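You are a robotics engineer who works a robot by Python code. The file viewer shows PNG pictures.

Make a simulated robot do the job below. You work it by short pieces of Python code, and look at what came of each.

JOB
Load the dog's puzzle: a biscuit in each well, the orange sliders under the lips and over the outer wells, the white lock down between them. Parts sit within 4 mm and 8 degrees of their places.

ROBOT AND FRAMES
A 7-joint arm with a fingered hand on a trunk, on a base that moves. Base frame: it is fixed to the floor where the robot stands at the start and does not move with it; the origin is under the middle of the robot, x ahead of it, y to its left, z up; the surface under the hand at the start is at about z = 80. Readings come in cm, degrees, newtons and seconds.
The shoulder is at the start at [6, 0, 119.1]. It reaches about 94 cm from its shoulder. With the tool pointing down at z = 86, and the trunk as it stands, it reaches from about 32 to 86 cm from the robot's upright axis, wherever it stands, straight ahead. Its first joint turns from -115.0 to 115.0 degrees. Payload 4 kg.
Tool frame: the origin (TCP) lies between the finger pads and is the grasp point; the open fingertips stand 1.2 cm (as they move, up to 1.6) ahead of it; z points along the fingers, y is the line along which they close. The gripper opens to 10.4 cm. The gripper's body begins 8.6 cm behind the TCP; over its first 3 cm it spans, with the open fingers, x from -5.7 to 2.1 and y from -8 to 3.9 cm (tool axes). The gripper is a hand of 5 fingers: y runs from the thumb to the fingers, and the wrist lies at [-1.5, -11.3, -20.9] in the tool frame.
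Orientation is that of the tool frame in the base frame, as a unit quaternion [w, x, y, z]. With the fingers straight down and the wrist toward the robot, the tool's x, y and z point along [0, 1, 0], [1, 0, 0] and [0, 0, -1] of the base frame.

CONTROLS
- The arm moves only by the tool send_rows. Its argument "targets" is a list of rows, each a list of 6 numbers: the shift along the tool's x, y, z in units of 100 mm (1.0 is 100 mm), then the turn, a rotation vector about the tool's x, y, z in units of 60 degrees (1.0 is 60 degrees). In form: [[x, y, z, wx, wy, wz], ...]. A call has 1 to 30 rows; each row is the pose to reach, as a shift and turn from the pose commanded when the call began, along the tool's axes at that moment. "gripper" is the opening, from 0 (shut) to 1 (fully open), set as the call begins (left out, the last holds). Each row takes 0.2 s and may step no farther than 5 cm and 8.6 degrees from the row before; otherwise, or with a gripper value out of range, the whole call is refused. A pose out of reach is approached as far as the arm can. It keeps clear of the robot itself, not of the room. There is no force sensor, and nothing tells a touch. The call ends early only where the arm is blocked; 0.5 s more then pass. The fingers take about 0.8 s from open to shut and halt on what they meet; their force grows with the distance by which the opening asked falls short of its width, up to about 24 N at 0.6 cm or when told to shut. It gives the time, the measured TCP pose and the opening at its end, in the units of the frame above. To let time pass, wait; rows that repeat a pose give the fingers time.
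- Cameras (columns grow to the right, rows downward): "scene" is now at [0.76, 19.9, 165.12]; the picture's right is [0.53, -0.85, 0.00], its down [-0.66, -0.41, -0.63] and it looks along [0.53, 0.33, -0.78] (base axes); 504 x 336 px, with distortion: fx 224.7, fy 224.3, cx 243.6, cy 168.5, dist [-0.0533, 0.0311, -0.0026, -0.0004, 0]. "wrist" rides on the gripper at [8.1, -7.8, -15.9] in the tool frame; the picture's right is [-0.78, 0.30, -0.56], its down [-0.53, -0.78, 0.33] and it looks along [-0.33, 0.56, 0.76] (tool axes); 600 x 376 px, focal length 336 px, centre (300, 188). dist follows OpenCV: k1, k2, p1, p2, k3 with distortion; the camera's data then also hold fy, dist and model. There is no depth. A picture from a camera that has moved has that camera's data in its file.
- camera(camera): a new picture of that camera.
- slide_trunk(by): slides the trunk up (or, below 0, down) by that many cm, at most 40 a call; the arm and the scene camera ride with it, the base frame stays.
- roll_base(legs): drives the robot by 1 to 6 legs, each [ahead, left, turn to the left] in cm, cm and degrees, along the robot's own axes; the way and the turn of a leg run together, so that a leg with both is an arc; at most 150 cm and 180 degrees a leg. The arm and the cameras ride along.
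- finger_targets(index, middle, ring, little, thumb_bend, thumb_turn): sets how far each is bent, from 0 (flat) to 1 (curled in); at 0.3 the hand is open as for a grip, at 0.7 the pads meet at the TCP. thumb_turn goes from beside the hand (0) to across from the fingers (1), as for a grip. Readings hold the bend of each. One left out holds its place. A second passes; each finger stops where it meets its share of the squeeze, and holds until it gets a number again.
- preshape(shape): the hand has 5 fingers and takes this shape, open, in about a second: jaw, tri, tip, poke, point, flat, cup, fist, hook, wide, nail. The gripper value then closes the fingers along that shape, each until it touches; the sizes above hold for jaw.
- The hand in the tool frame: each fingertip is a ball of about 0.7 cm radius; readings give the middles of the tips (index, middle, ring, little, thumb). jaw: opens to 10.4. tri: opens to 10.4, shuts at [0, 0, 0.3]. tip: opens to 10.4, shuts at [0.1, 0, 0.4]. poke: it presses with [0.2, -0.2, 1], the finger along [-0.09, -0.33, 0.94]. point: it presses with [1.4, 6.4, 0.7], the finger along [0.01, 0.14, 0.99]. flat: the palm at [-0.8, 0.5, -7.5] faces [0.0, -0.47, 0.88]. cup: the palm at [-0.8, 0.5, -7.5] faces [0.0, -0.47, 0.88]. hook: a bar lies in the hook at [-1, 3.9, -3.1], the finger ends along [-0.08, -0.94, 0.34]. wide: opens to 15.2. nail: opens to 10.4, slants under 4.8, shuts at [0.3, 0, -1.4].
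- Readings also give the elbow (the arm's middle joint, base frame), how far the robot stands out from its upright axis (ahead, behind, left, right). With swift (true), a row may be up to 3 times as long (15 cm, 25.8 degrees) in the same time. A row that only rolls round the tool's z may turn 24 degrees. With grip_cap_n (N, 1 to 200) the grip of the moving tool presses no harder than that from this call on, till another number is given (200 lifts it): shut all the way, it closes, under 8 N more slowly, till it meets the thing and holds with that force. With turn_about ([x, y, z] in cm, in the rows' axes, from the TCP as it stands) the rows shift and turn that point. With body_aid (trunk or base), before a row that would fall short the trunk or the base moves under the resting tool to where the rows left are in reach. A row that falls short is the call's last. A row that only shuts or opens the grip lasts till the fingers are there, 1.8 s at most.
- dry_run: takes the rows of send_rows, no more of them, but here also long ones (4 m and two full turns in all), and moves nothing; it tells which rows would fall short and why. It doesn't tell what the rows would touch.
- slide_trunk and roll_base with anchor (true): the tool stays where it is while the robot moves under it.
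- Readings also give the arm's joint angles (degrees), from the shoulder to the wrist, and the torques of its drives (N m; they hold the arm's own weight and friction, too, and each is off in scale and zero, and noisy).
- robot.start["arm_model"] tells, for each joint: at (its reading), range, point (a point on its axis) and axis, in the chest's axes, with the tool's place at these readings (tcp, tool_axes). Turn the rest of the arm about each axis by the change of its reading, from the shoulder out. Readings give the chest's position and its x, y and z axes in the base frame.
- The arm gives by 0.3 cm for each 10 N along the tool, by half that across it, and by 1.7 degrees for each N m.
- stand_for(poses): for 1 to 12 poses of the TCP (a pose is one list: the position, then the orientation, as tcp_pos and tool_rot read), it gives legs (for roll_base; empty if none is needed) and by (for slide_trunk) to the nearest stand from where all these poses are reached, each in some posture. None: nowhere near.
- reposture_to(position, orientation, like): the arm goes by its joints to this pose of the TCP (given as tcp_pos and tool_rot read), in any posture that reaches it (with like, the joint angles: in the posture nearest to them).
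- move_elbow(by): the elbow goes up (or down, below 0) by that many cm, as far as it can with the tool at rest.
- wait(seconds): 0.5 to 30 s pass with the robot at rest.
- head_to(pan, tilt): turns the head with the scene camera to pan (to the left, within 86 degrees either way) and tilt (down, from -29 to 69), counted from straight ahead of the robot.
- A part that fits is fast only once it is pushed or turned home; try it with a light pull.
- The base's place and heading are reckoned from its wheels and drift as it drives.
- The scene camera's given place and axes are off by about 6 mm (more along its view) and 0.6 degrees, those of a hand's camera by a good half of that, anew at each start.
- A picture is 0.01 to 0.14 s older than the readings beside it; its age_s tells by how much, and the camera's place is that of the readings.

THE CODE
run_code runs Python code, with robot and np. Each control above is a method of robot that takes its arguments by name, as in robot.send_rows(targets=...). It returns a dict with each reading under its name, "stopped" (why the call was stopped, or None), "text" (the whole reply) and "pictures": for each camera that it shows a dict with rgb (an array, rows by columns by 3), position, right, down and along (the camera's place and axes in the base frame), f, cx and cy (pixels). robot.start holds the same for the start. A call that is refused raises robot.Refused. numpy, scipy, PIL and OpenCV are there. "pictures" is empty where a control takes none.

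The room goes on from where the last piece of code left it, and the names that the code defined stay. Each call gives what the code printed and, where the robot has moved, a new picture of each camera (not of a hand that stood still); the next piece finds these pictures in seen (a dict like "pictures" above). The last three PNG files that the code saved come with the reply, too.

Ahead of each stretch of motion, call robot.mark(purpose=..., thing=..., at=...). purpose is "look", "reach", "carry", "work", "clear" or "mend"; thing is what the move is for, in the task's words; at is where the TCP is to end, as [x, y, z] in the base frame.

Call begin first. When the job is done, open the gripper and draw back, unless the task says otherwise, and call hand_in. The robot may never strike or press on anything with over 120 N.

Request:
begin()

```text
The code runs in /workdir/runs/start0.
clock: 0.0
tcp_pos: [21.38, 51.13, 103.87]
tool_rot: [0.001, 0.707, 0.707, -0.001]
finger_gap: 10.36
shape: jaw
bend: [0.3, 0.3, 0.3, 0.3, 0.3, 0.97]
fingertips: [[0.6, 5.8, 0.38], [-1.01, 5.91, 0.35], [-2.84, 5.89, 0.02], [-4.3, 5.72, -1.97], [-0.08, -5.92, 0.18]]
joint angles: [-104.0, 41.7, -26.9, 89.2, -25.1, 50.7, 99.7]
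joint torques: [2.4, -16.42, -2.87, -6.32, -0.74, 0.13, 0.05]
elbow: [0.37, 22.76, 145.31]
trunk travel left (down, up): [-77.1, 21.9]
robot x, y, heading: [0.2, 0.1, -0.2]
stands out: [29.0, 27.6, 54.7, 27.6]
chest position: [0.01, 0.46, 119.14]
chest axes: [[1.0, 0.0, 0.0], [0.0, 1.0, -0.0024], [0.0, 0.0024, 1.0]]
head pan, tilt: [32.0, 51.1]
at 0 s; pictures: scene, wrist
```

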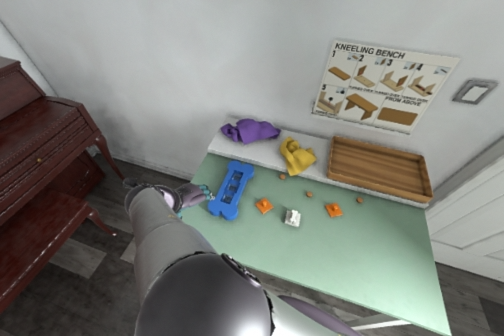

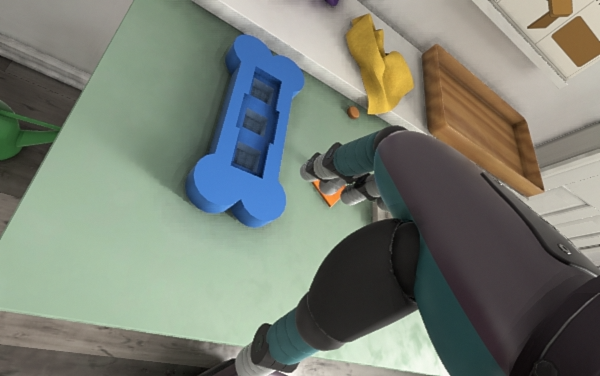

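```python
import numpy as np, cv2
from PIL import Image
S=robot.start
print(S.keys())
for k,v in S.items():
    if k not in('pictures',): print(k,v)
for c,p in S['pictures'].items():
    print(c,{k:(v if k!='rgb' else v.shape) for k,v in p.items()})
def crop(p,box,s,name):
    im=Image.fromarray(p['rgb'] if isinstance(p,dict) else p).crop(box)
    im=im.resize((im.width*s,im.height*s),Image.BICUBIC); im.save(name)
crop(S['pictures']['scene'],(190,130,390,250),6,'a.png')
crop(S['pictures']['wrist'],(170,20,400,240),5,'b.png')
```

```text
dict_keys(['stopped', 'text', 'clock', 'tcp_pos', 'tool_rot', 'finger_gap', 'shape', 'bend', 'fingertips', 'joint angles', 'joint torques', 'elbow', 'trunk travel left (down, up)', 'robot x, y, heading', 'stands out', 'chest position', 'chest axes', 'head pan, tilt', 'pictures', 'arm_model'])
stopped None
text clock: 0.0
tcp_pos: [21.38, 51.13, 103.87]
tool_rot: [0.001, 0.707, 0.707, -0.001]
finger_gap: 10.36
shape: jaw
bend: [0.3, 0.3, 0.3, 0.3, 0.3, 0.97]
fingertips: [[0.6, 5.8, 0.38], [-1.01, 5.91, 0.35], [-2.84, 5.89, 0.02], [-4.3, 5.72, -1.97], [-0.08, -5.92, 0.18]]
joint angles: [-104.0, 41.7, -26.9, 89.2, -25.1, 50.7, 99.7]
joint torques: [2.4, -16.42, -2.87, -6.32, -0.74, 0.13, 0.05]
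elbow: [0.37, 22.76, 145.31]
trunk travel left (down, up): [-77.1, 21.9]
robot x, y, heading: [0.2, 0.1, -0.2]
stands out: [29.0, 27.6, 54.7, 27.6]
chest position: [0.01, 0.46, 119.14]
chest axes: [[1.0, 0.0, 0.0], [0.0, 1.0, -0.0024], [0.0, 0.0024, 1.0]]
head pan, tilt: [32.0, 51.1]
clock 0.0
tcp_pos [21.38, 51.13, 103.87]
tool_rot [0.001, 0.707, 0.707, -0.001]
finger_gap 10.36
shape jaw
bend [0.3, 0.3, 0.3, 0.3, 0.3, 0.97]
fingertips [[0.6, 5.8, 0.38], [-1.01, 5.91, 0.35], [-2.84, 5.89, 0.02], [-4.3, 5.72, -1.97], [-0.08, -5.92, 0.18]]
joint angles [-104.0, 41.7, -26.9, 89.2, -25.1, 50.7, 99.7]
joint torques [2.4, -16.42, -2.87, -6.32, -0.74, 0.13, 0.05]
elbow [0.37, 22.76, 145.31]
trunk travel left (down, up) [-77.1, 21.9]
robot x, y, heading [0.2, 0.1, -0.2]
stands out [29.0, 27.6, 54.7, 27.6]
chest position [0.01, 0.46, 119.14]
chest axes [[1.0, 0.0, 0.0], [0.0, 1.0, -0.0024], [0.0, 0.0024, 1.0]]
head pan, tilt [32.0, 51.1]
arm_model {'at': [-103.96, 41.7, -26.93, 89.24, -25.13, 50.72, 99.69], 'range': [[-112.0, 112.0], [-18.0, 155.0], [-147.0, 147.0], [2.0, 152.0], [-164.0, 164.0], [-115.0, 115.0], [-172.0, 172.0]], 'point': [[6.0, -0.26, -9.99], [6.0, -0.29, 0.01], [4.32, 6.47, 7.87], [0.38, 22.25, 26.2], [3.49, 30.82, 19.69], [10.08, 49.02, 5.85], [14.29, 49.04, 0.26]], 'axis': [[0.0, 0.0024, -1.0], [-0.9705, -0.2412, -0.0006], [-0.1605, 0.6438, 0.7482], [-0.9468, 0.1139, -0.301], [0.2769, 0.7651, -0.5814], [-0.7875, -0.1661, -0.5936], [0.6016, 0.0029, -0.7988]], 'slides': [False, False, False, False, False, False, False], 'tcp': [21.42, 50.6, -15.07], 'tool_axes': [[0.0001, 1.0, 0.0036], [1.0, -0.0001, -0.0003], [-0.0003, 0.0036, -1.0]]}
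scene {'position': array([  0.76,  19.9 , 165.12]), 'right': array([ 0.5295, -0.8483,  0.0021]), 'down': array([-0.6601, -0.4136, -0.6271]), 'along': array([ 0.5328,  0.3307, -0.7789]), 'f': 224.7, 'cx': 243.6, 'cy': 168.5, 'fy': 224.3, 'dist': array([-0.0533,  0.0311, -0.0026, -0.0004,  0.    ]), 'model': 'radial', 'age_s': 0.044, 'rgb': (336, 504, 3)}
wrist {'position': array([ 13.63,  59.37, 119.62]), 'right': array([ 0.296 , -0.776 ,  0.5571]), 'down': array([-0.7774, -0.5347, -0.3317]), 'along': array([ 0.5551, -0.3348, -0.7614]), 'f': 336.3, 'cx': 300.0, 'cy': 188.0, 'age_s': 0.031, 'rgb': (376, 600, 3)}
at 0 s; pictures: a.png, b.png
```

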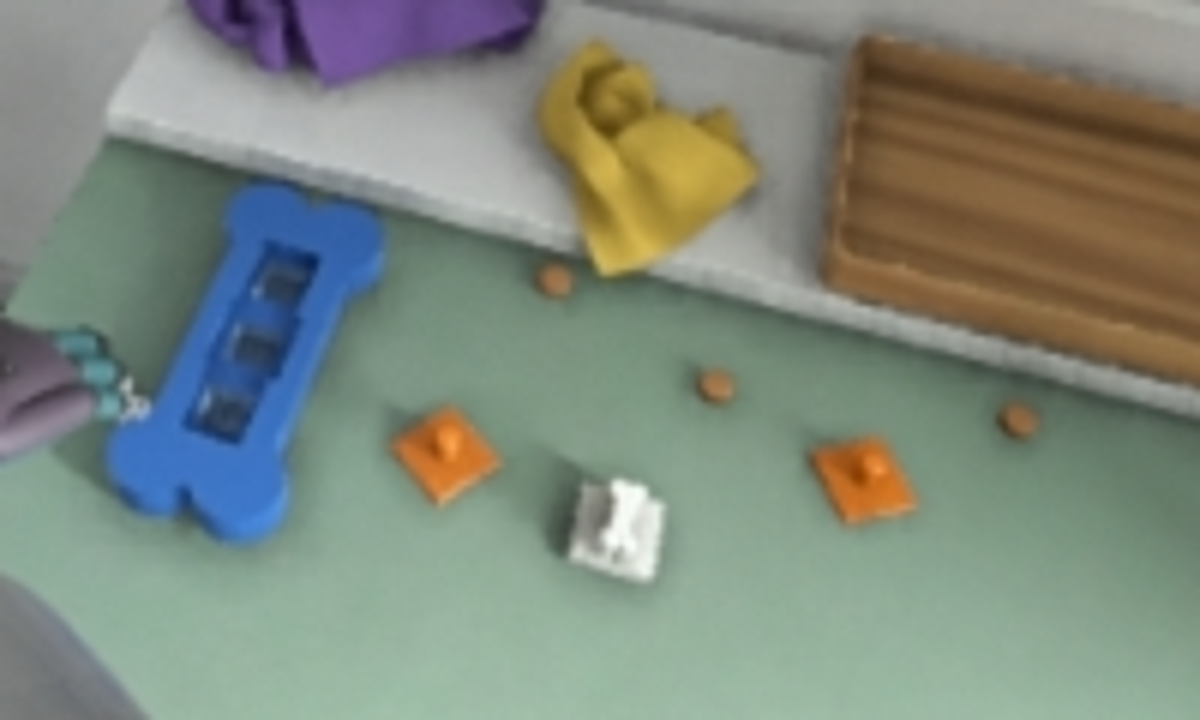

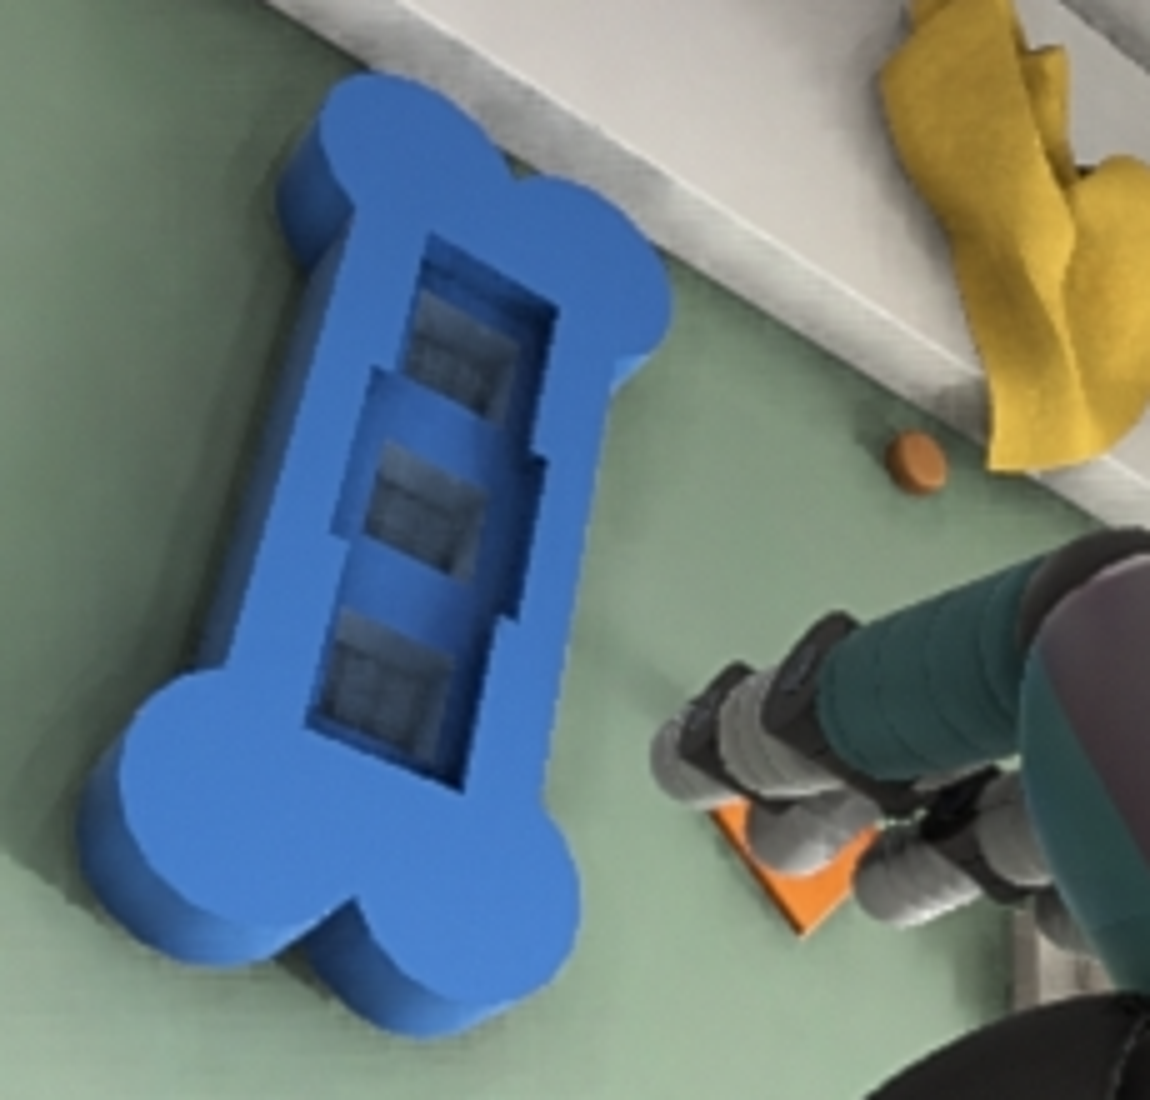

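```python
from scipy.spatial.transform import Rotation as Rot
def ray(p,u,v):
    if 'dist' in p:
        K=np.array([[p['f'],0,p['cx']],[0,p['fy'],p['cy']],[0,0,1]])
        x,y=cv2.undistortPoints(np.array([[[u,v]]],float),K,np.array(p['dist'],float))[0,0]
    else:
        x,y=(u-p['cx'])/p['f'],(v-p['cy'])/p['f']
    d=x*p['right']+y*p['down']+p['along']; return np.array(p['position'],float),d/np.linalg.norm(d)
def onz(p,u,v,z):
    o,d=ray(p,u,v); return o+d*(z-o[2])/d[2]
def proj(p,X):
    X=np.atleast_2d(X)-p['position']
    c=np.stack([X@p['right'],X@p['down'],X@p['along']],1)
    K=np.array([[p['f'],0,p['cx']],[0,p.get('fy',p['f']),p['cy']],[0,0,1]])
    return cv2.projectPoints(c,np.zeros(3),np.zeros(3),K,np.array(p.get('dist',np.zeros(5)),float))[0][:,0]
def tri(*obs):
    A=np.zeros((3,3));b=np.zeros(3);R=[]
    for p,u,v in obs:
        o,d=ray(p,u,v);M=np.eye(3)-np.outer(d,d);A+=M;b+=M@o;R.append((o,M))
    X=np.linalg.solve(A,b); return X.round(2),[round(float(np.linalg.norm(M@(X-o))),2) for o,M in R]
sc=S['pictures']['scene'];w0=S['pictures']['wrist']
A=lambda x,y:(sc,190+(x+.5)/6-.5,130+(y+.5)/6-.5)
B=lambda x,y:(w0,170+(x+.5)/5-.5,20+(y+.5)/5-.5)
for n,a,b in [('farL',(266,241),(430,233)),('farR',(320,255),(558,307)),('nearL',(186,429),(303,725)),('nearR',(243,444),(464,795)),('notch',(184,485),(356,896)),('bisc',(555,279),(920,461)),('slider corner',(441,503),(803,932))]:
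    print(n,tri(A(*a),B(*b)))
for n,a in [('b1',(555,280)),('b2',(716,385)),('b3',(1018,420)),('s1',(446,455)),('s2',(864,480)),('lock',(617,530))]:
    print(n,onz(*A(*a),80.7).round(1))
for n,a in [('farL',(430,233)),('farR',(558,307)),('nearL',(303,725)),('nearR',(464,795)),('gapFL',(373,367)),('gapFR',(547,459)),('gapNL',(331,531)),('gapNR',(517,620))]:
    print(n,onz(*B(*a),83.3).round(2))
```

```text
farL (array([52.91, 57.49, 84.46]), [0.04, 0.04])
farR (array([53.86, 53.21, 84.54]), [0.08, 0.08])
nearL (array([36.79, 53.55, 83.33]), [0.11, 0.11])
nearR (array([37.45, 49.18, 84.01]), [0.04, 0.04])
notch (array([32.73, 50.66, 84.51]), [0.17, 0.17])
bisc (array([63.64, 37.77, 81.34]), [0.09, 0.09])
slider corner (array([42.52, 36.15, 80.54]), [0.05, 0.05])
b1 [64.1 37.9 80.7]
b2 [61.7 23.4 80.7]
b3 [70.5  3.3 80.7]
s1 [45.9 37.6 80.7]
s2 [59.7 11.5 80.7]
lock [46.9 24.8 80.7]
farL [54.16 57.4  83.3 ]
farR [55.18 52.96 83.3 ]
nearL [36.93 53.56 83.3 ]
nearR [37.88 48.97 83.3 ]
gapFL [48.3  56.74 83.3 ]
gapFR [49.6  51.08 83.3 ]
gapNL [42.56 55.42 83.3 ]
gapNR [43.83 49.75 83.3 ]
at 0 s; pictures: none, as the robot has not moved
```

```python
for a in [(670,255),(1100,530),(270,0)]: print('ledge bottom w',onz(*B(*a),80).round(1))
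for a in [(108,138),(560,252),(1190,415)]: print('ledge bottom s',onz(*A(*a),80).round(1))
for z in (81,82,83,84):
    print(z,[onz(*B(*a),z).round(1) for a in [(400,0),(950,345)]],[onz(*A(*a),z).round(1) for a in [(105,112),(570,228),(1190,395)]])
print('cloth tip',tri(A(605,277),B(990,470)))
print('s1',[onz(*A(*a),80.5).round(1) for a in [(392,447),(450,405),(502,459),(441,501)]])
print('s2',[onz(*A(*a),80.5).round(1) for a in [(811,452),(879,436),(917,505),(848,521)]])
print('lock',[onz(*A(*a),81.5).round(1) for a in [(583,483),(665,503),(652,578),(570,556)]])
crop(sc,(245,165,375,235),10,'a.png')
import inspect
print([m for m in dir(robot) if not m.startswith('_')])
```

```text
ledge bottom w [65.  49.7 80. ]
ledge bottom w [69.5 27.6 80. ]
ledge bottom w [61.8 65.4 80. ]
ledge bottom s [58.1 77.4 80. ]
ledge bottom s [67.4 39.  80. ]
ledge bottom s [78.4 -7.9 80. ]
81 [array([64.8, 62.2, 81. ]), array([70.9, 37.9, 81. ])] [array([59.7, 78.8, 81. ]), array([69.3, 39.1, 81. ]), array([79.3, -7.2, 81. ])]
82 [array([63.5, 62.1, 82. ]), array([69.4, 38.4, 82. ])] [array([59. , 78.1, 82. ]), array([68.5, 38.9, 82. ]), array([78.3, -6.9, 82. ])]
83 [array([62.2, 62. , 83. ]), array([67.9, 39. , 83. ])] [array([58.3, 77.4, 83. ]), array([67.7, 38.7, 83. ]), array([77.4, -6.6, 83. ])]
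84 [array([60.9, 62. , 84. ]), array([66.5, 39.5, 84. ])] [array([57.6, 76.7, 84. ]), array([66.8, 38.4, 84. ]), array([76.5, -6.3, 84. ])]
cloth tip (array([66.01, 34.58, 81.28]), [0.02, 0.02])
s1 [array([44.5, 41.3, 80.5]), array([49.8, 39.5, 80.5]), array([47.8, 34.1, 80.5]), array([42.6, 36.2, 80.5])]
s2 [array([60. , 15.4, 80.5]), array([63.9, 11.6, 80.5]), array([59.9,  7.6, 80.5]), array([56.1, 11.4, 80.5])]
lock [array([48.6, 28.3, 81.5]), array([50.1, 22.8, 81.5]), array([44.5, 21.3, 81.5]), array([43.1, 26.7, 81.5])]
['Refused', 'start']
at 0 s; pictures: a.png
```

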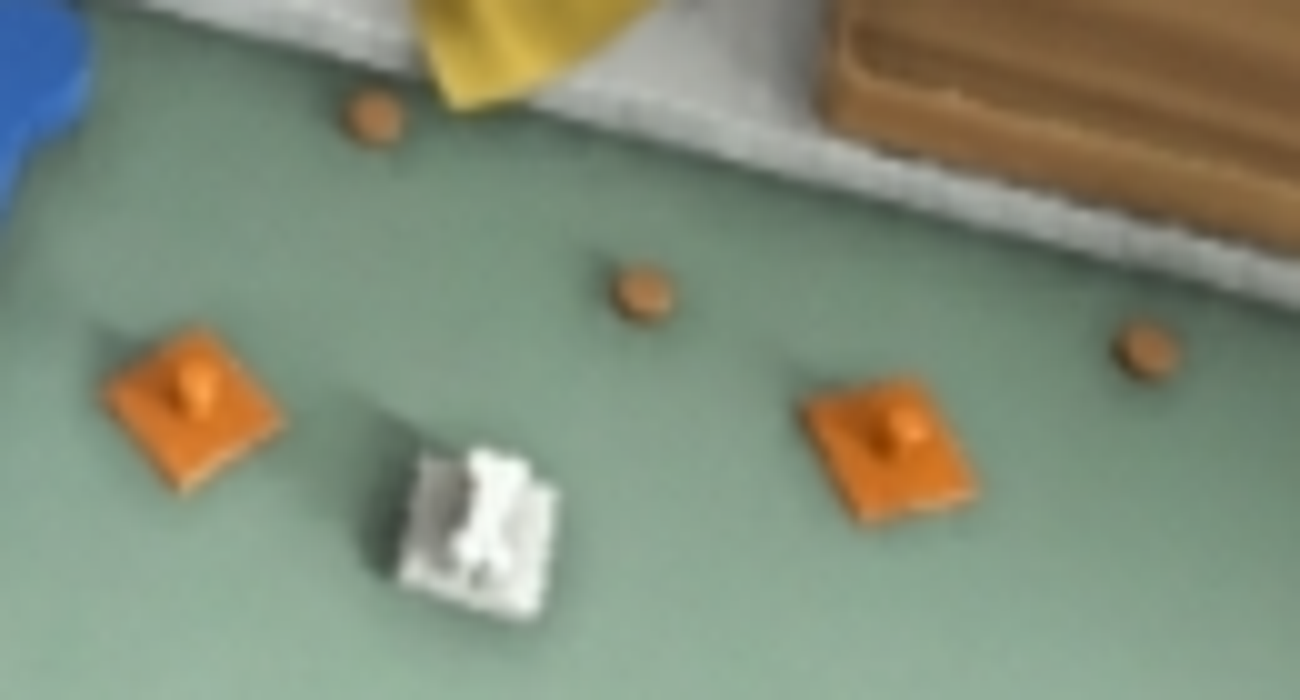

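```python
from scipy.spatial.transform import Slerp
def q2R(q): return Rot.from_quat([q[1],q[2],q[3],q[0]])
def R2q(R): x,y,z,w=R.as_quat(); return [w,x,y,z]
R0=Rot.from_matrix(np.array([[0,1,0],[1,0,0],[0,0,-1]],float).T)
def RY(yaw): return Rot.from_euler('z',yaw,degrees=True)*R0
def yawof(R): y=R.apply([0,1,0]); return np.degrees(np.arctan2(y[1],y[0]))
cmd={'p':np.array(S['tcp_pos'],float),'R':q2R(S['tool_rot'])}
LOG=[]
def torows(poses):
    out=[]
    for p,R in poses:
        d=cmd['R'].inv().apply(np.array(p)-cmd['p'])/10
        w=(cmd['R'].inv()*R).as_rotvec(degrees=True)/60
        out.append([float(x) for x in np.r_[d,w]])
    return out
def path(way,R1=None,step=3.5,astep=7.0,ease=True,turn=(0,1),n=None,rnd=3.0):
    """smooth path from the commanded pose through way points; corners rounded"""
    P=[cmd['p']]+[np.array(w,float) for w in way]
    pts=[P[0]]
    for i in range(1,len(P)-1):
        a,b,c=P[i-1],P[i],P[i+1]
        la,lc=np.linalg.norm(a-b),np.linalg.norm(c-b)
        ra=min(rnd,la*(0.5 if i>1 else 0.6)); rc=min(rnd,lc*(0.5 if i<len(P)-2 else 0.6))
        u=b+(a-b)/la*ra; v=b+(c-b)/lc*rc
        for t in np.linspace(0,1,12): pts.append((1-t)**2*u+2*t*(1-t)*b+t*t*v)
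    pts.append(P[-1]); pts=np.array(pts)
    s=np.r_[0,np.cumsum(np.linalg.norm(np.diff(pts,axis=0),axis=1))]; L=s[-1]
    R1=cmd['R'] if R1 is None else R1
    rv=(R1*cmd['R'].inv()).as_rotvec(); ang=np.degrees(np.linalg.norm(rv))
    N=n or 1
    while True:
        t=np.arange(0,N+1)/N
        e=0.35*t+0.65*(3*t*t-2*t**3) if ease else t
        f=np.clip((e-turn[0])/(turn[1]-turn[0]),0,1)
        if (np.diff(e).max()*L<=step+1e-9 and np.diff(f).max()*ang<=astep+1e-9): break
        N+=1
    return [(np.array([np.interp(ee*L,s,pts[:,k]) for k in range(3)]),Rot.from_rotvec(rv*ff)*cmd['R']) for ee,ff in zip(e[1:],f[1:])]
def show(r):
    print('t',r['clock'],'stop',r['stopped'],'tcp',r['tcp_pos'],'yaw %.1f'%yawof(q2R(r['tool_rot'])),'z',q2R(r['tool_rot']).apply([0,0,1]).round(3),'cmd',cmd['p'].round(2),'gap',r['finger_gap'])
    print(' tips',r['fingertips'],'\n q',r['joint angles'],'tau',r['joint torques'],'chest',r['chest position'])
def go(poses,**kw):
    assert len(poses)<=30,len(poses)
    r=robot.send_rows(targets=torows(poses),**kw)
    cmd['p'],cmd['R']=np.array(poses[-1][0],float),poses[-1][1]
    LOG.append(r); show(r)
    if r['stopped']: print(r['text'])
    return r
def dry(poses):
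    r=robot.dry_run(targets=torows(poses)); print(r['text'])
robot.mark(purpose='reach',thing='first biscuit',at=[63.8,37.8,80.5])
r=robot.preshape(shape='nail'); print(r['text'])
for yaw in (13,58,103):
    dry(path([[63.8,37.8,92],[63.8,37.8,80]],RY(yaw),step=4.5,astep=8))
```

```text
clock: 0.9
tcp_pos: [21.34, 51.1, 103.91]
tool_rot: [0.001, 0.707, 0.707, -0.001]
finger_gap: 10.33
shape: nail
bend: [0.31, 0.9, 0.92, 0.92, 0.3, 0.97]
fingertips: [[-0.04, 5.88, 0.24], [-0.94, -0.22, -4.29], [-2.46, -0.84, -5.01], [-3.59, -0.99, -5.62], [-0.08, -5.92, 0.18]]
joint angles: [-104.0, 41.7, -26.9, 89.2, -25.1, 50.8, 99.7]
joint torques: [3.22, -15.48, -2.73, -6.69, -0.68, 0.03, 0.19]
elbow: [0.37, 22.76, 145.31]
trunk travel left (down, up): [-77.1, 21.9]
robot x, y, heading: [0.2, 0.1, -0.2]
stands out: [28.1, 27.6, 54.7, 27.6]
chest position: [0.01, 0.46, 119.14]
chest axes: [[1.0, 0.0, 0.0], [0.0, 1.0, -0.0024], [0.0, 0.0024, 1.0]]
head pan, tilt: [32.0, 51.1]
every row is in reach
fingertips at the last pose, as now bent (base frame): [[69.5, 39.0, 79.6], [63.7, 36.8, 84.2], [63.6, 35.1, 84.9], [63.7, 34.0, 85.5], [58.1, 36.4, 79.7]]
every row is in reach
fingertips at the last pose, as now bent (base frame): [[66.9, 42.6, 79.6], [64.4, 37.0, 84.2], [65.5, 35.7, 84.9], [66.4, 35.0, 85.5], [60.7, 32.7, 79.7]]
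every row is in reach
fingertips at the last pose, as now bent (base frame): [[62.5, 43.4, 79.7], [64.8, 37.6, 84.2], [66.4, 37.5, 84.9], [67.6, 37.5, 85.5], [65.2, 32.0, 79.7]]
at 1 s; pictures: scene, wrist
```

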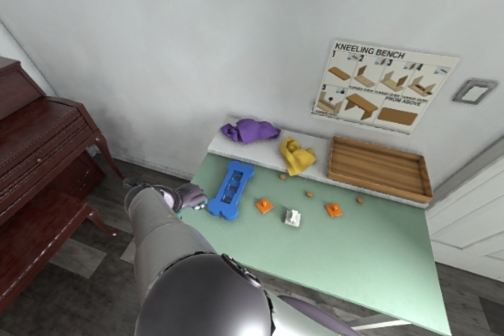

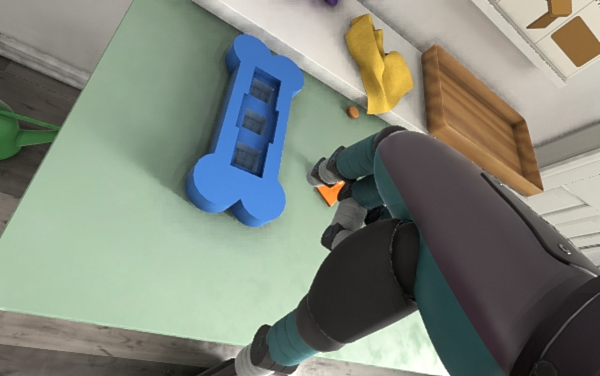

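```python
r=go(path([[42,45,96]],RY(28)),gripper=0.35)
```

```text
t 3.9 stop None tcp [42.1, 44.82, 95.9] yaw 27.7 z [ 0.  0. -1.] cmd [42. 45. 96.] gap 3.66
 tips [[0.16, 2.49, -1.32], [-0.89, -0.25, -4.72], [-2.48, -0.75, -5.52], [-3.64, -0.79, -6.11], [0.16, -2.62, -1.54]] 
 q [-68.5, 45.8, -18.2, 96.8, -39.6, 8.5, 69.4] tau [2.97, -18.03, -1.7, -5.9, -0.22, -0.34, 0.11] chest [0.14, 0.26, 119.14]
at 4 s; pictures: scene, wrist
```

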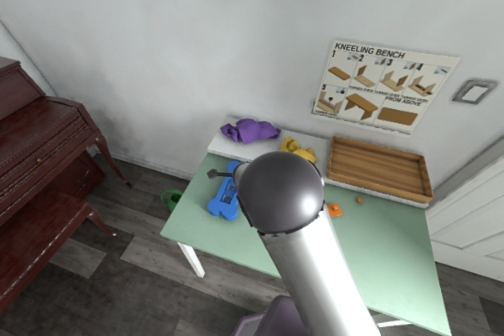

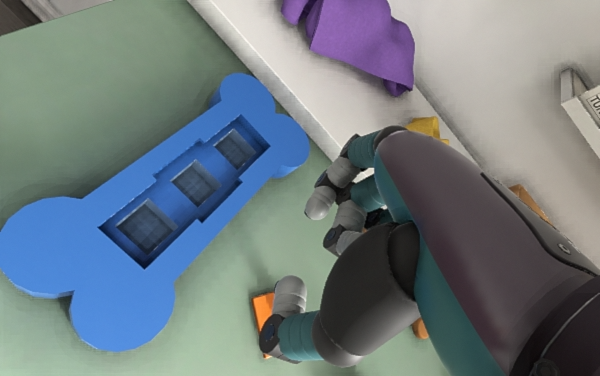

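```python
w1=seen['wrist']; print({k:v for k,v in w1.items() if k!='rgb'})
crop(w1,(85,100,285,280),7,'a.png')
crop(w0,(220,55,295,190),10,'b.png')
crop(w1,(240,130,400,376),5,'c.png')
```

```text
{'position': array([ 31.4 ,  48.53, 111.65]), 'right': array([ 0.6236, -0.5484,  0.557 ]), 'down': array([-0.4382, -0.8353, -0.3319]), 'along': array([ 0.6473, -0.037 , -0.7613]), 'f': 336.3, 'cx': 300.0, 'cy': 188.0, 'age_s': 0.026}
at 4 s; pictures: a.png, b.png, c.png
```

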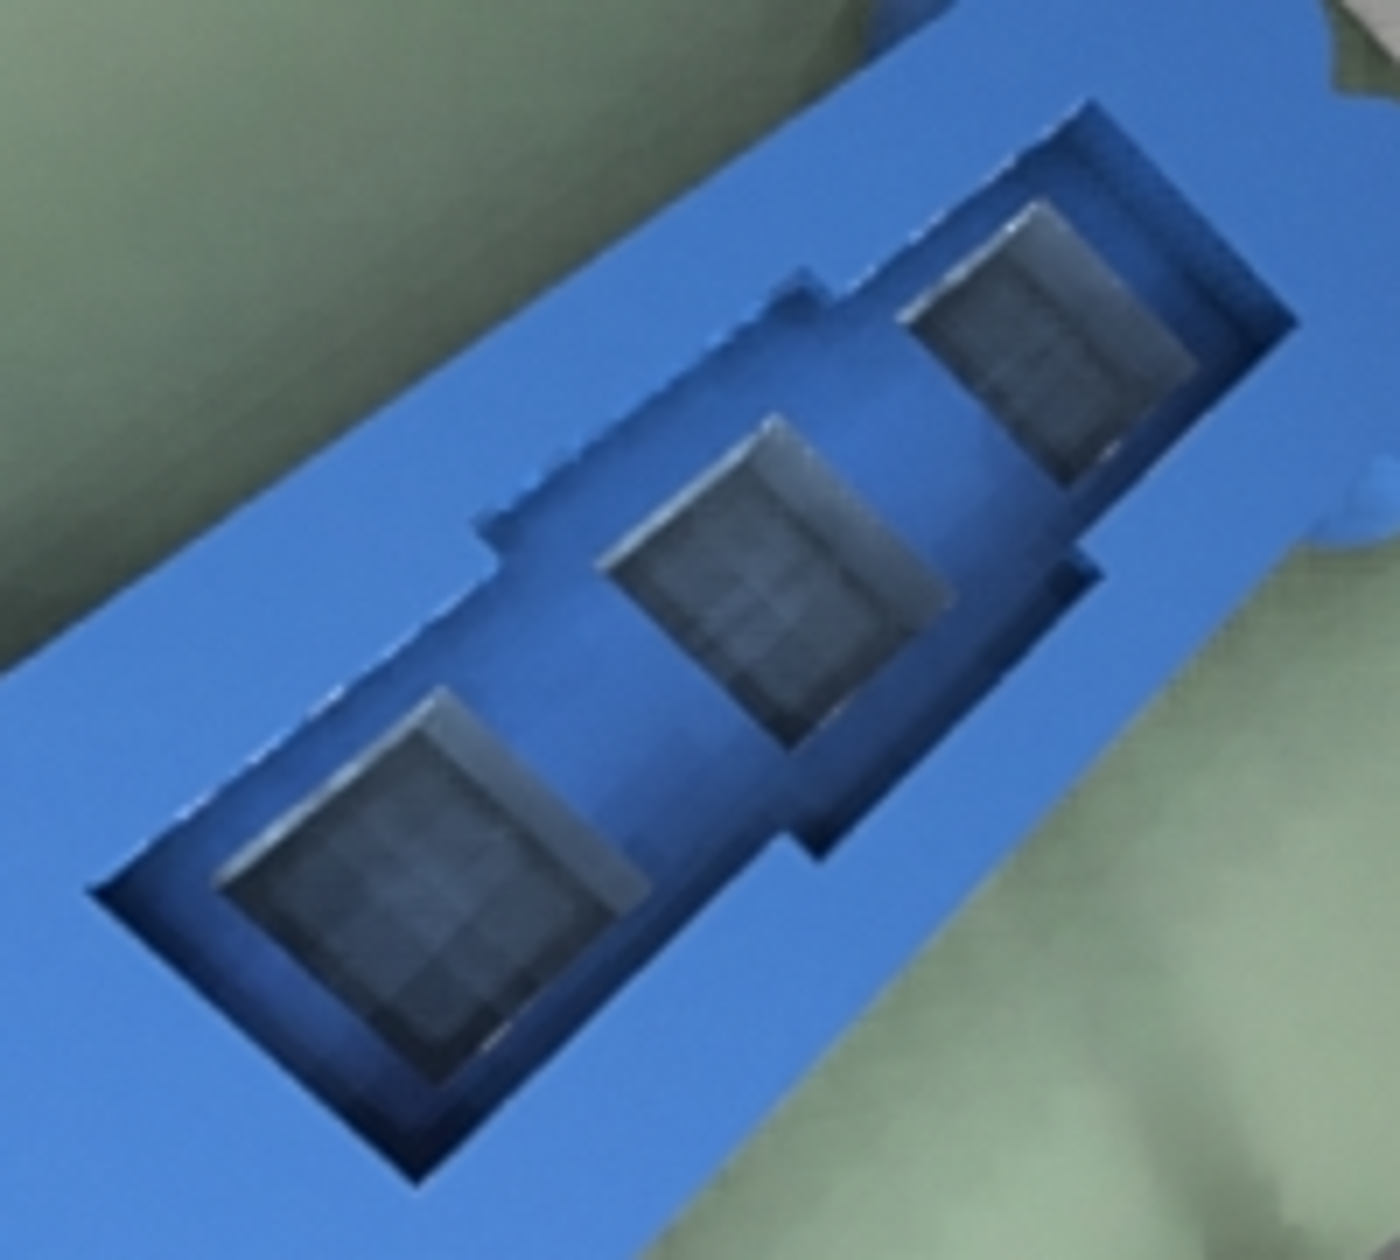

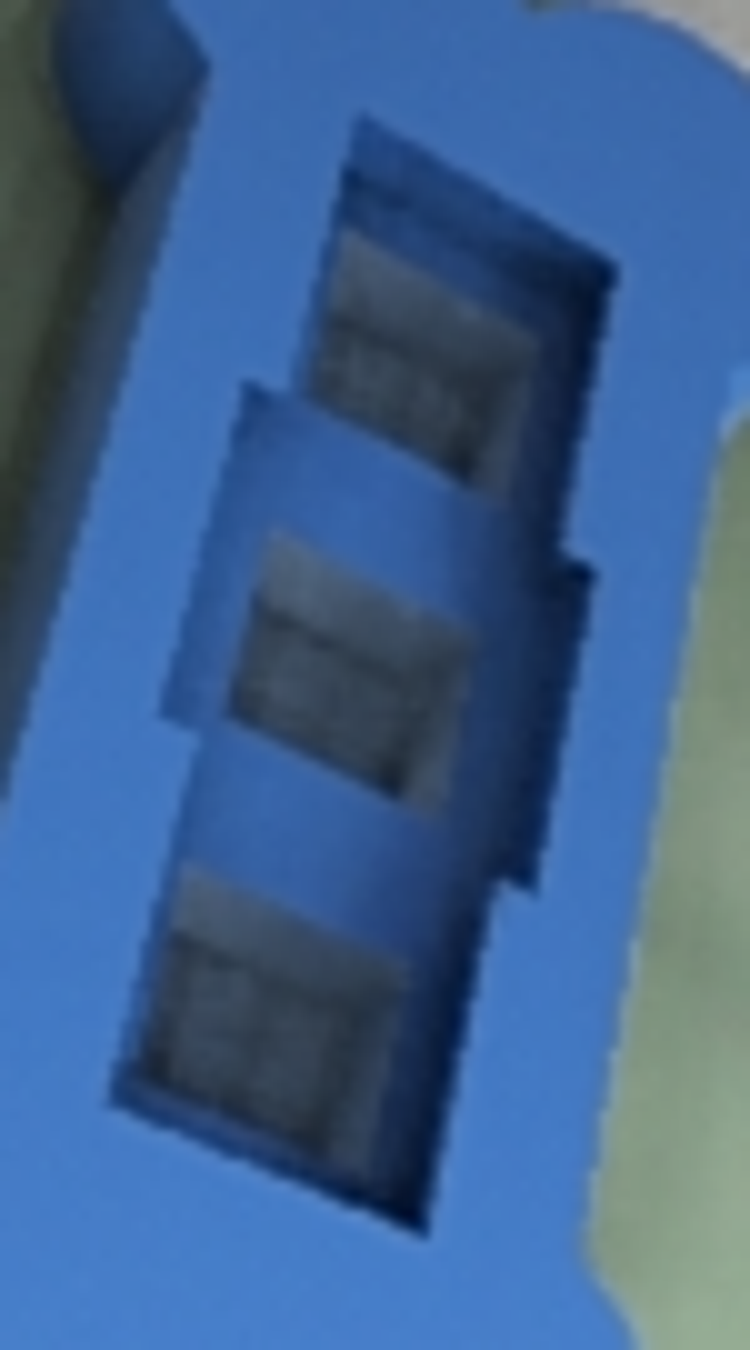

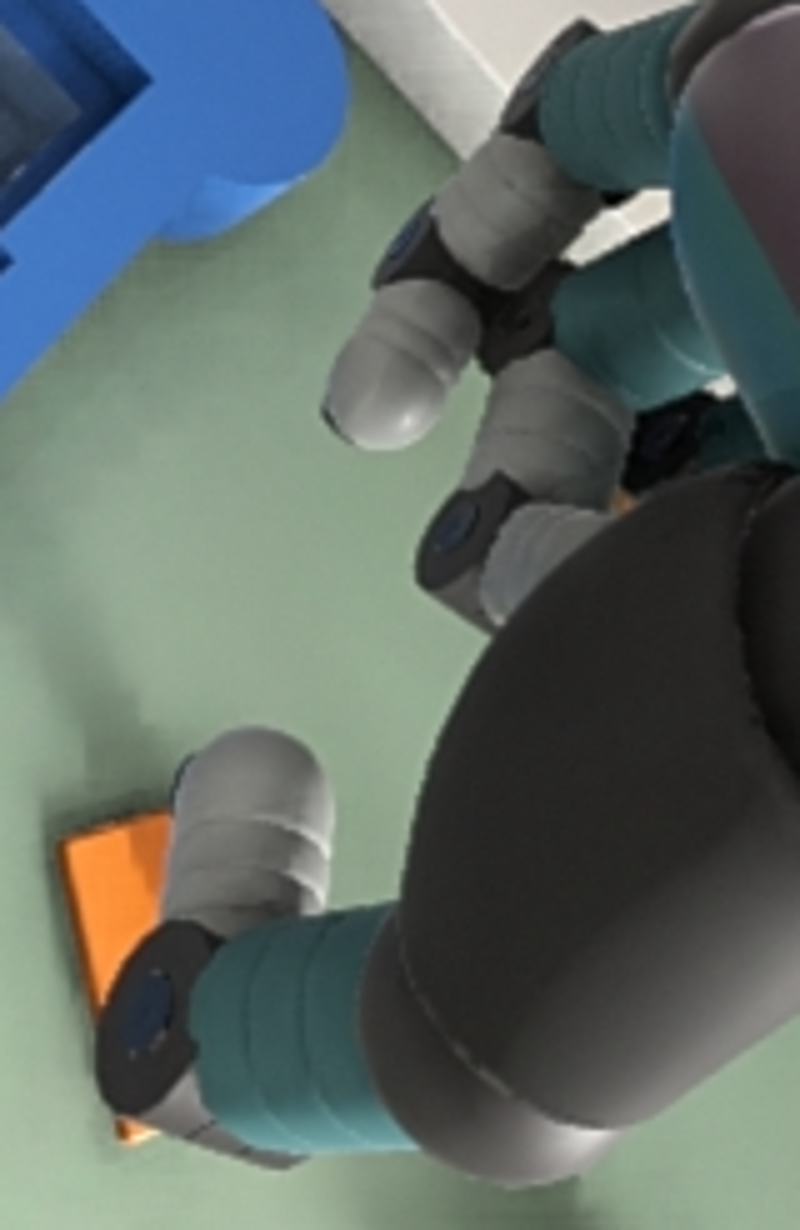

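```python
from scipy.optimize import least_squares
def px(box,s): return lambda x,y:(box[0]+(x+.5)/s-.5,box[1]+(y+.5)/s-.5)
a=px((85,100),7); b=px((220,55),10)
# model points: name -> function of dims.  u along channel (far +), v to the left
def mp(n,D):
    L,Wl,G,Wg,pitch,w,df,dw=D
    k,su,sv=n[0],n[1],n[2]
    if k=='end': return [su*L/2,sv*Wl/2,0]
    if k=='gap': return [su*G/2,sv*Wg/2,0]
    if k=='lip': return [su*G/2,sv*Wl/2,0]
    if k=='well': return [n[3]*pitch+su*w/2,sv*w/2,-df]
    if k=='wb': return [n[3]*pitch+su*w/2,sv*w/2,-df-dw]
OBS=[]
for n,xy in [(('end',1,1),(1091,97)),(('end',1,-1),(1301,321)),(('end',-1,1),(84,889)),(('end',-1,-1),(417,1190)),(('gap',1,1),(805,266)),(('gap',1,-1),(1106,574)),(('gap',-1,1),(471,522)),(('gap',-1,-1),(820,864)),(('lip',-1,1),(499,563)),(('lip',-1,-1),(785,832)),(('lip',1,-1),(1077,542)),(('lip',1,1),(835,298)),
  (('well',1,1,1),(1041,198)),(('well',1,-1,1),(1200,366)),(('well',-1,1,1),(896,319)),(('well',-1,-1,1),(1066,490)),
  (('well',1,1,0),(775,412)),(('well',1,-1,0),(958,598)),(('well',-1,1,0),(595,567)),(('well',-1,-1,0),(790,753)),
  (('well',1,1,-1),(439,685)),(('well',1,-1,-1),(654,886)),(('well',-1,1,-1),(211,882)),(('well',-1,-1,-1),(436,1088)),
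  (('wb',1,1,-1),(420,733)),(('wb',1,1,0),(745,463)),(('wb',1,1,1),(1003,250))]:
    OBS.append(('w1',n,a(*xy)))
for n,xy in [(('end',1,1),(359,112)),(('end',1,-1),(622,264)),(('end',-1,1),(106,1102)),(('end',-1,-1),(429,1240)),(('gap',1,1),(245,379)),(('gap',1,-1),(598,567)),(('gap',-1,1),(160,716)),(('gap',-1,-1),(536,896)),
  (('well',1,1,0),(272,530)),(('well',1,-1,0),(479,634)),(('well',-1,1,0),(224,716)),(('well',-1,-1,0),(441,820)),(('well',1,1,-1),(186,862)),(('well',1,-1,-1),(410,966)),(('well',1,1,1),(346,230)),(('well',1,-1,1),(540,337))]:
    OBS.append(('w0',n,b(*xy)))
PICS={'w0':w0,'w1':w1}
def pw(x,n):
    return x[:3]+Rot.from_euler('z',x[3],degrees=True).apply(mp(n,x[4:12]))
def res(x): return np.concatenate([proj(PICS[k],pw(x,n))[0]-uv for k,n,uv in OBS])
f=least_squares(res,[45,53,84,13,17,4.5,5.7,5.7,5.5,3.2,1,1.5]); print(f.x.round(2),np.sqrt(np.mean(f.fun**2)))
print(f.fun.reshape(-1,2).round(1).tolist())
PZ=f.x.copy()
# fingertip check
def tool2base(r,v): return np.array(r['tcp_pos'])+q2R(r['tool_rot']).apply(v)
c=px((240,130),5)
print(proj(w1,tool2base(r,r['fingertips'][0])),c(385,388),proj(w1,tool2base(r,r['fingertips'][4])),c(260,800))
```

```text
[46.19 53.18 83.14 12.68 17.93  4.72  6.1   5.91  6.03  3.48  1.12  1.69] 0.2973117687877858
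[[0.1, -0.3], [0.2, 0.2], [0.2, 0.0], [0.3, -0.2], [-0.0, -0.2], [-0.1, 0.0], [-0.5, 0.3], [-0.2, -0.1], [0.7, -0.5], [-0.1, -0.2], [-0.1, 0.3], [0.2, -0.2], [0.3, 0.0], [-0.1, -0.3], [0.2, -0.2], [-0.1, 0.2], [0.4, 0.4], [-0.2, -0.4], [0.1, -0.4], [0.0, 0.1], [0.8, 0.4], [-0.2, -0.1], [-0.3, -0.3], [0.4, 0.1], [-0.5, -0.7], [-0.6, -0.2], [-0.4, -0.4], [0.1, -0.1], [0.1, 0.0], [-0.1, 0.6], [0.0, 0.3], [0.3, 0.3], [0.2, 0.2], [-0.1, 0.3], [0.0, 0.3], [0.0, 0.1], [0.1, 0.3], [0.0, 0.4], [-0.1, 0.4], [0.1, 0.6], [-0.0, 0.4], [0.2, 0.1], [0.2, 0.3]]
[[322.2862607  208.47902834]] (316.6, 207.2) [[297.75445802 292.25839885]] (291.6, 289.6)
at 4 s; pictures: none, as the robot has not moved
```

```python
def toolplane(p,r,u,v,x0):
    o,d=ray(p,u+5.9,v+2);R=q2R(r['tool_rot']).inv();o=R.apply(o-np.array(r['tcp_pos']));d=R.apply(d)
    return (o+d*(x0-o[0])/d[0]).round(2)
for n,xy,x0 in [('idx tip',(385,388),0.16),('nail',(332,425),0.16),('DIP',(405,240),0.9),('PIP',(540,65),1.1),('th tip',(260,800),0.16),('th nail',(182,775),0.16),('th IP',(150,1010),1.0)]:
    print(n,toolplane(w1,r,*c(*xy),x0))
print(onz(w0,*B(920,461)[1:],81.0), onz(w1,*c(465,160),80),onz(w1,*c(345,40),80),onz(w0,*B(670,255)[1:],80))
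```

```text
idx tip [ 0.16  2.42 -1.36]
nail [ 0.16  2.21 -0.42]
DIP [ 0.9   3.8  -2.07]
PIP [ 1.1   5.23 -4.13]
th tip [ 0.16 -2.58 -1.49]
th nail [ 0.16 -2.11  0.28]
th IP [ 1.   -4.92 -2.26]
[63.94826674 37.56481503 81.        ] [65.8792376  47.38766493 80.        ] [64.48439586 51.89596887 80.        ] [65.01946827 49.67954787 80.        ]
at 4 s; pictures: none, as the robot has not moved
```

```python
from PIL import ImageDraw
def overlay(p,box,s,lines,name,pts=()):
    im=Image.fromarray(p['rgb']).crop(box); im=im.resize((im.width*s,im.height*s),Image.BICUBIC); d=ImageDraw.Draw(im)
    for L,col in lines:
        uv=(proj(p,np.array(L))-box[:2]+.5)*s
        d.line([tuple(x) for x in uv],fill=col,width=1)
    for X,col in pts:
        u,v=(proj(p,np.array(X))[0]-box[:2]+.5)*s; d.ellipse([u-3,v-3,u+3,v+3],outline=col)
    im.save(name)
def circ(c,r,z): t=np.linspace(0,2*np.pi,40); return np.c_[c[0]+r*np.cos(t),c[1]+r*np.sin(t),np.full(40,z)]
cb=onz(w0,*B(922,459)[1:],81.0)
overlay(w0,(340,98,368,126),30,[(circ(cb,1.2,81),'cyan'),(circ(cb,1.2,80),'red')],'a.png')
crop(w0,(340,98,368,126),30,'b.png')
```

```text
at 4 s; pictures: a.png, b.png
```

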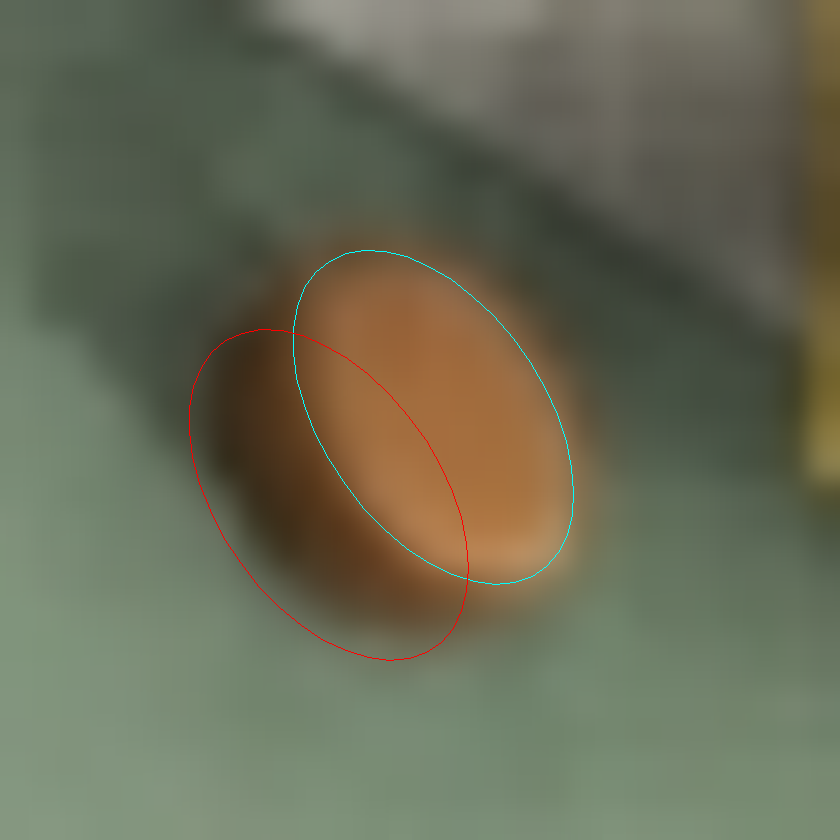

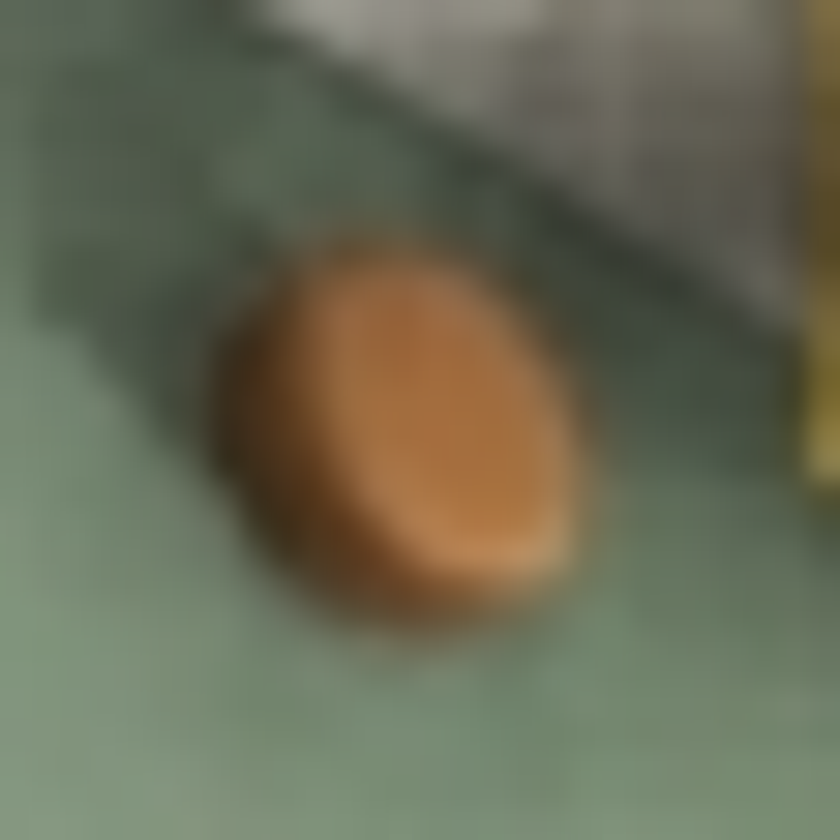

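```python
r=robot.preshape(shape='tip'); print(r['fingertips'])
r=go(path([[58,39.5,91],[63.3,37.6,86.0]],RY(70)),gripper=0.36)
w2=seen['wrist'] if False else r['pictures']['wrist']; r2=r
crop(w2,(200,130,400,376),5,'a.png')
```

```text
[[-0.02, 5.76, 0.31], [-0.89, -0.25, -4.72], [-2.48, -0.75, -5.52], [-3.64, -0.79, -6.11], [0.12, -5.78, 0.17]]
t 8.1 stop None tcp [63.09, 37.33, 85.98] yaw 69.9 z [-0.004  0.001 -1.   ] cmd [63.3 37.6 86. ] gap 3.72
 tips [[0.02, 2.52, 0.42], [-0.89, -0.38, -4.75], [-2.48, -0.75, -5.52], [-3.64, -0.79, -6.11], [0.02, -2.65, 0.3]] 
 q [-0.4, 88.0, 61.5, 56.7, -52.9, 33.3, -29.4] tau [1.92, -22.64, 7.75, -3.15, 0.14, -0.68, 0.07] chest [0.24, 0.33, 119.03]
Traceback (most recent call last):
  File "code10", line 4, in <module>
    w2=seen['wrist'] if False else r['pictures']['wrist']; r2=r
                                   ~~~~~~~~~~~~~^^^^^^^^^
KeyError: 'wrist'
at 8 s; pictures: scene, wrist
```

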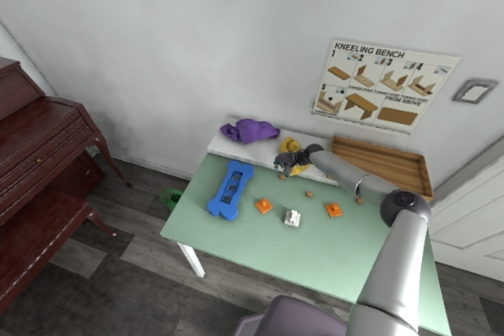

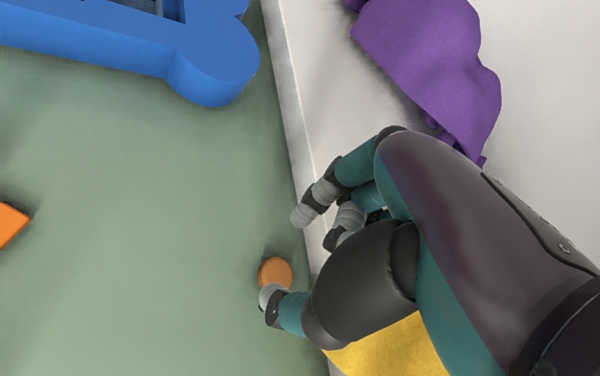

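```python
w2=seen['wrist']; r2=r; r1=LOG[0]
print({k:v for k,v in w2.items() if k!='rgb'}); print(r['text'])
crop(w2,(240,160,380,340),7,'a.png')
crop(w2,(0,0,300,260),4,'b.png')
```

```text
{'position': array([ 52.86,  32.98, 101.77]), 'right': array([0.8334, 0.0086, 0.5527]), 'down': array([ 0.2318, -0.9132, -0.3352]), 'along': array([ 0.5018,  0.4074, -0.763 ]), 'f': 336.3, 'cx': 300.0, 'cy': 188.0, 'age_s': 0.037}
clock: 8.1
tcp_pos: [63.09, 37.33, 85.98]
tool_rot: [-0.002, 0.175, 0.985, 0.0]
finger_gap: 3.72
shape: tip
bend: [0.55, 0.93, 0.95, 0.96, 0.54, 1.0]
fingertips: [[0.02, 2.52, 0.42], [-0.89, -0.38, -4.75], [-2.48, -0.75, -5.52], [-3.64, -0.79, -6.11], [0.02, -2.65, 0.3]]
joint angles: [-0.4, 88.0, 61.5, 56.7, -52.9, 33.3, -29.4]
joint torques: [1.92, -22.64, 7.75, -3.15, 0.14, -0.68, 0.07]
elbow: [41.01, 0.29, 120.53]
joints allow a turn about the tool's z of: [130.0, -40.0]
trunk travel left (down, up): [-77.1, 21.9]
robot x, y, heading: [0.2, 0.1, -0.2]
stands out: [69.8, 27.6, 42.4, 27.6]
chest position: [0.24, 0.33, 119.03]
chest axes: [[1.0, 0.0, -0.0022], [0.0, 1.0, -0.0013], [0.0022, 0.0013, 1.0]]
head pan, tilt: [32.0, 51.1]
at 8 s; pictures: a.png, b.png
```

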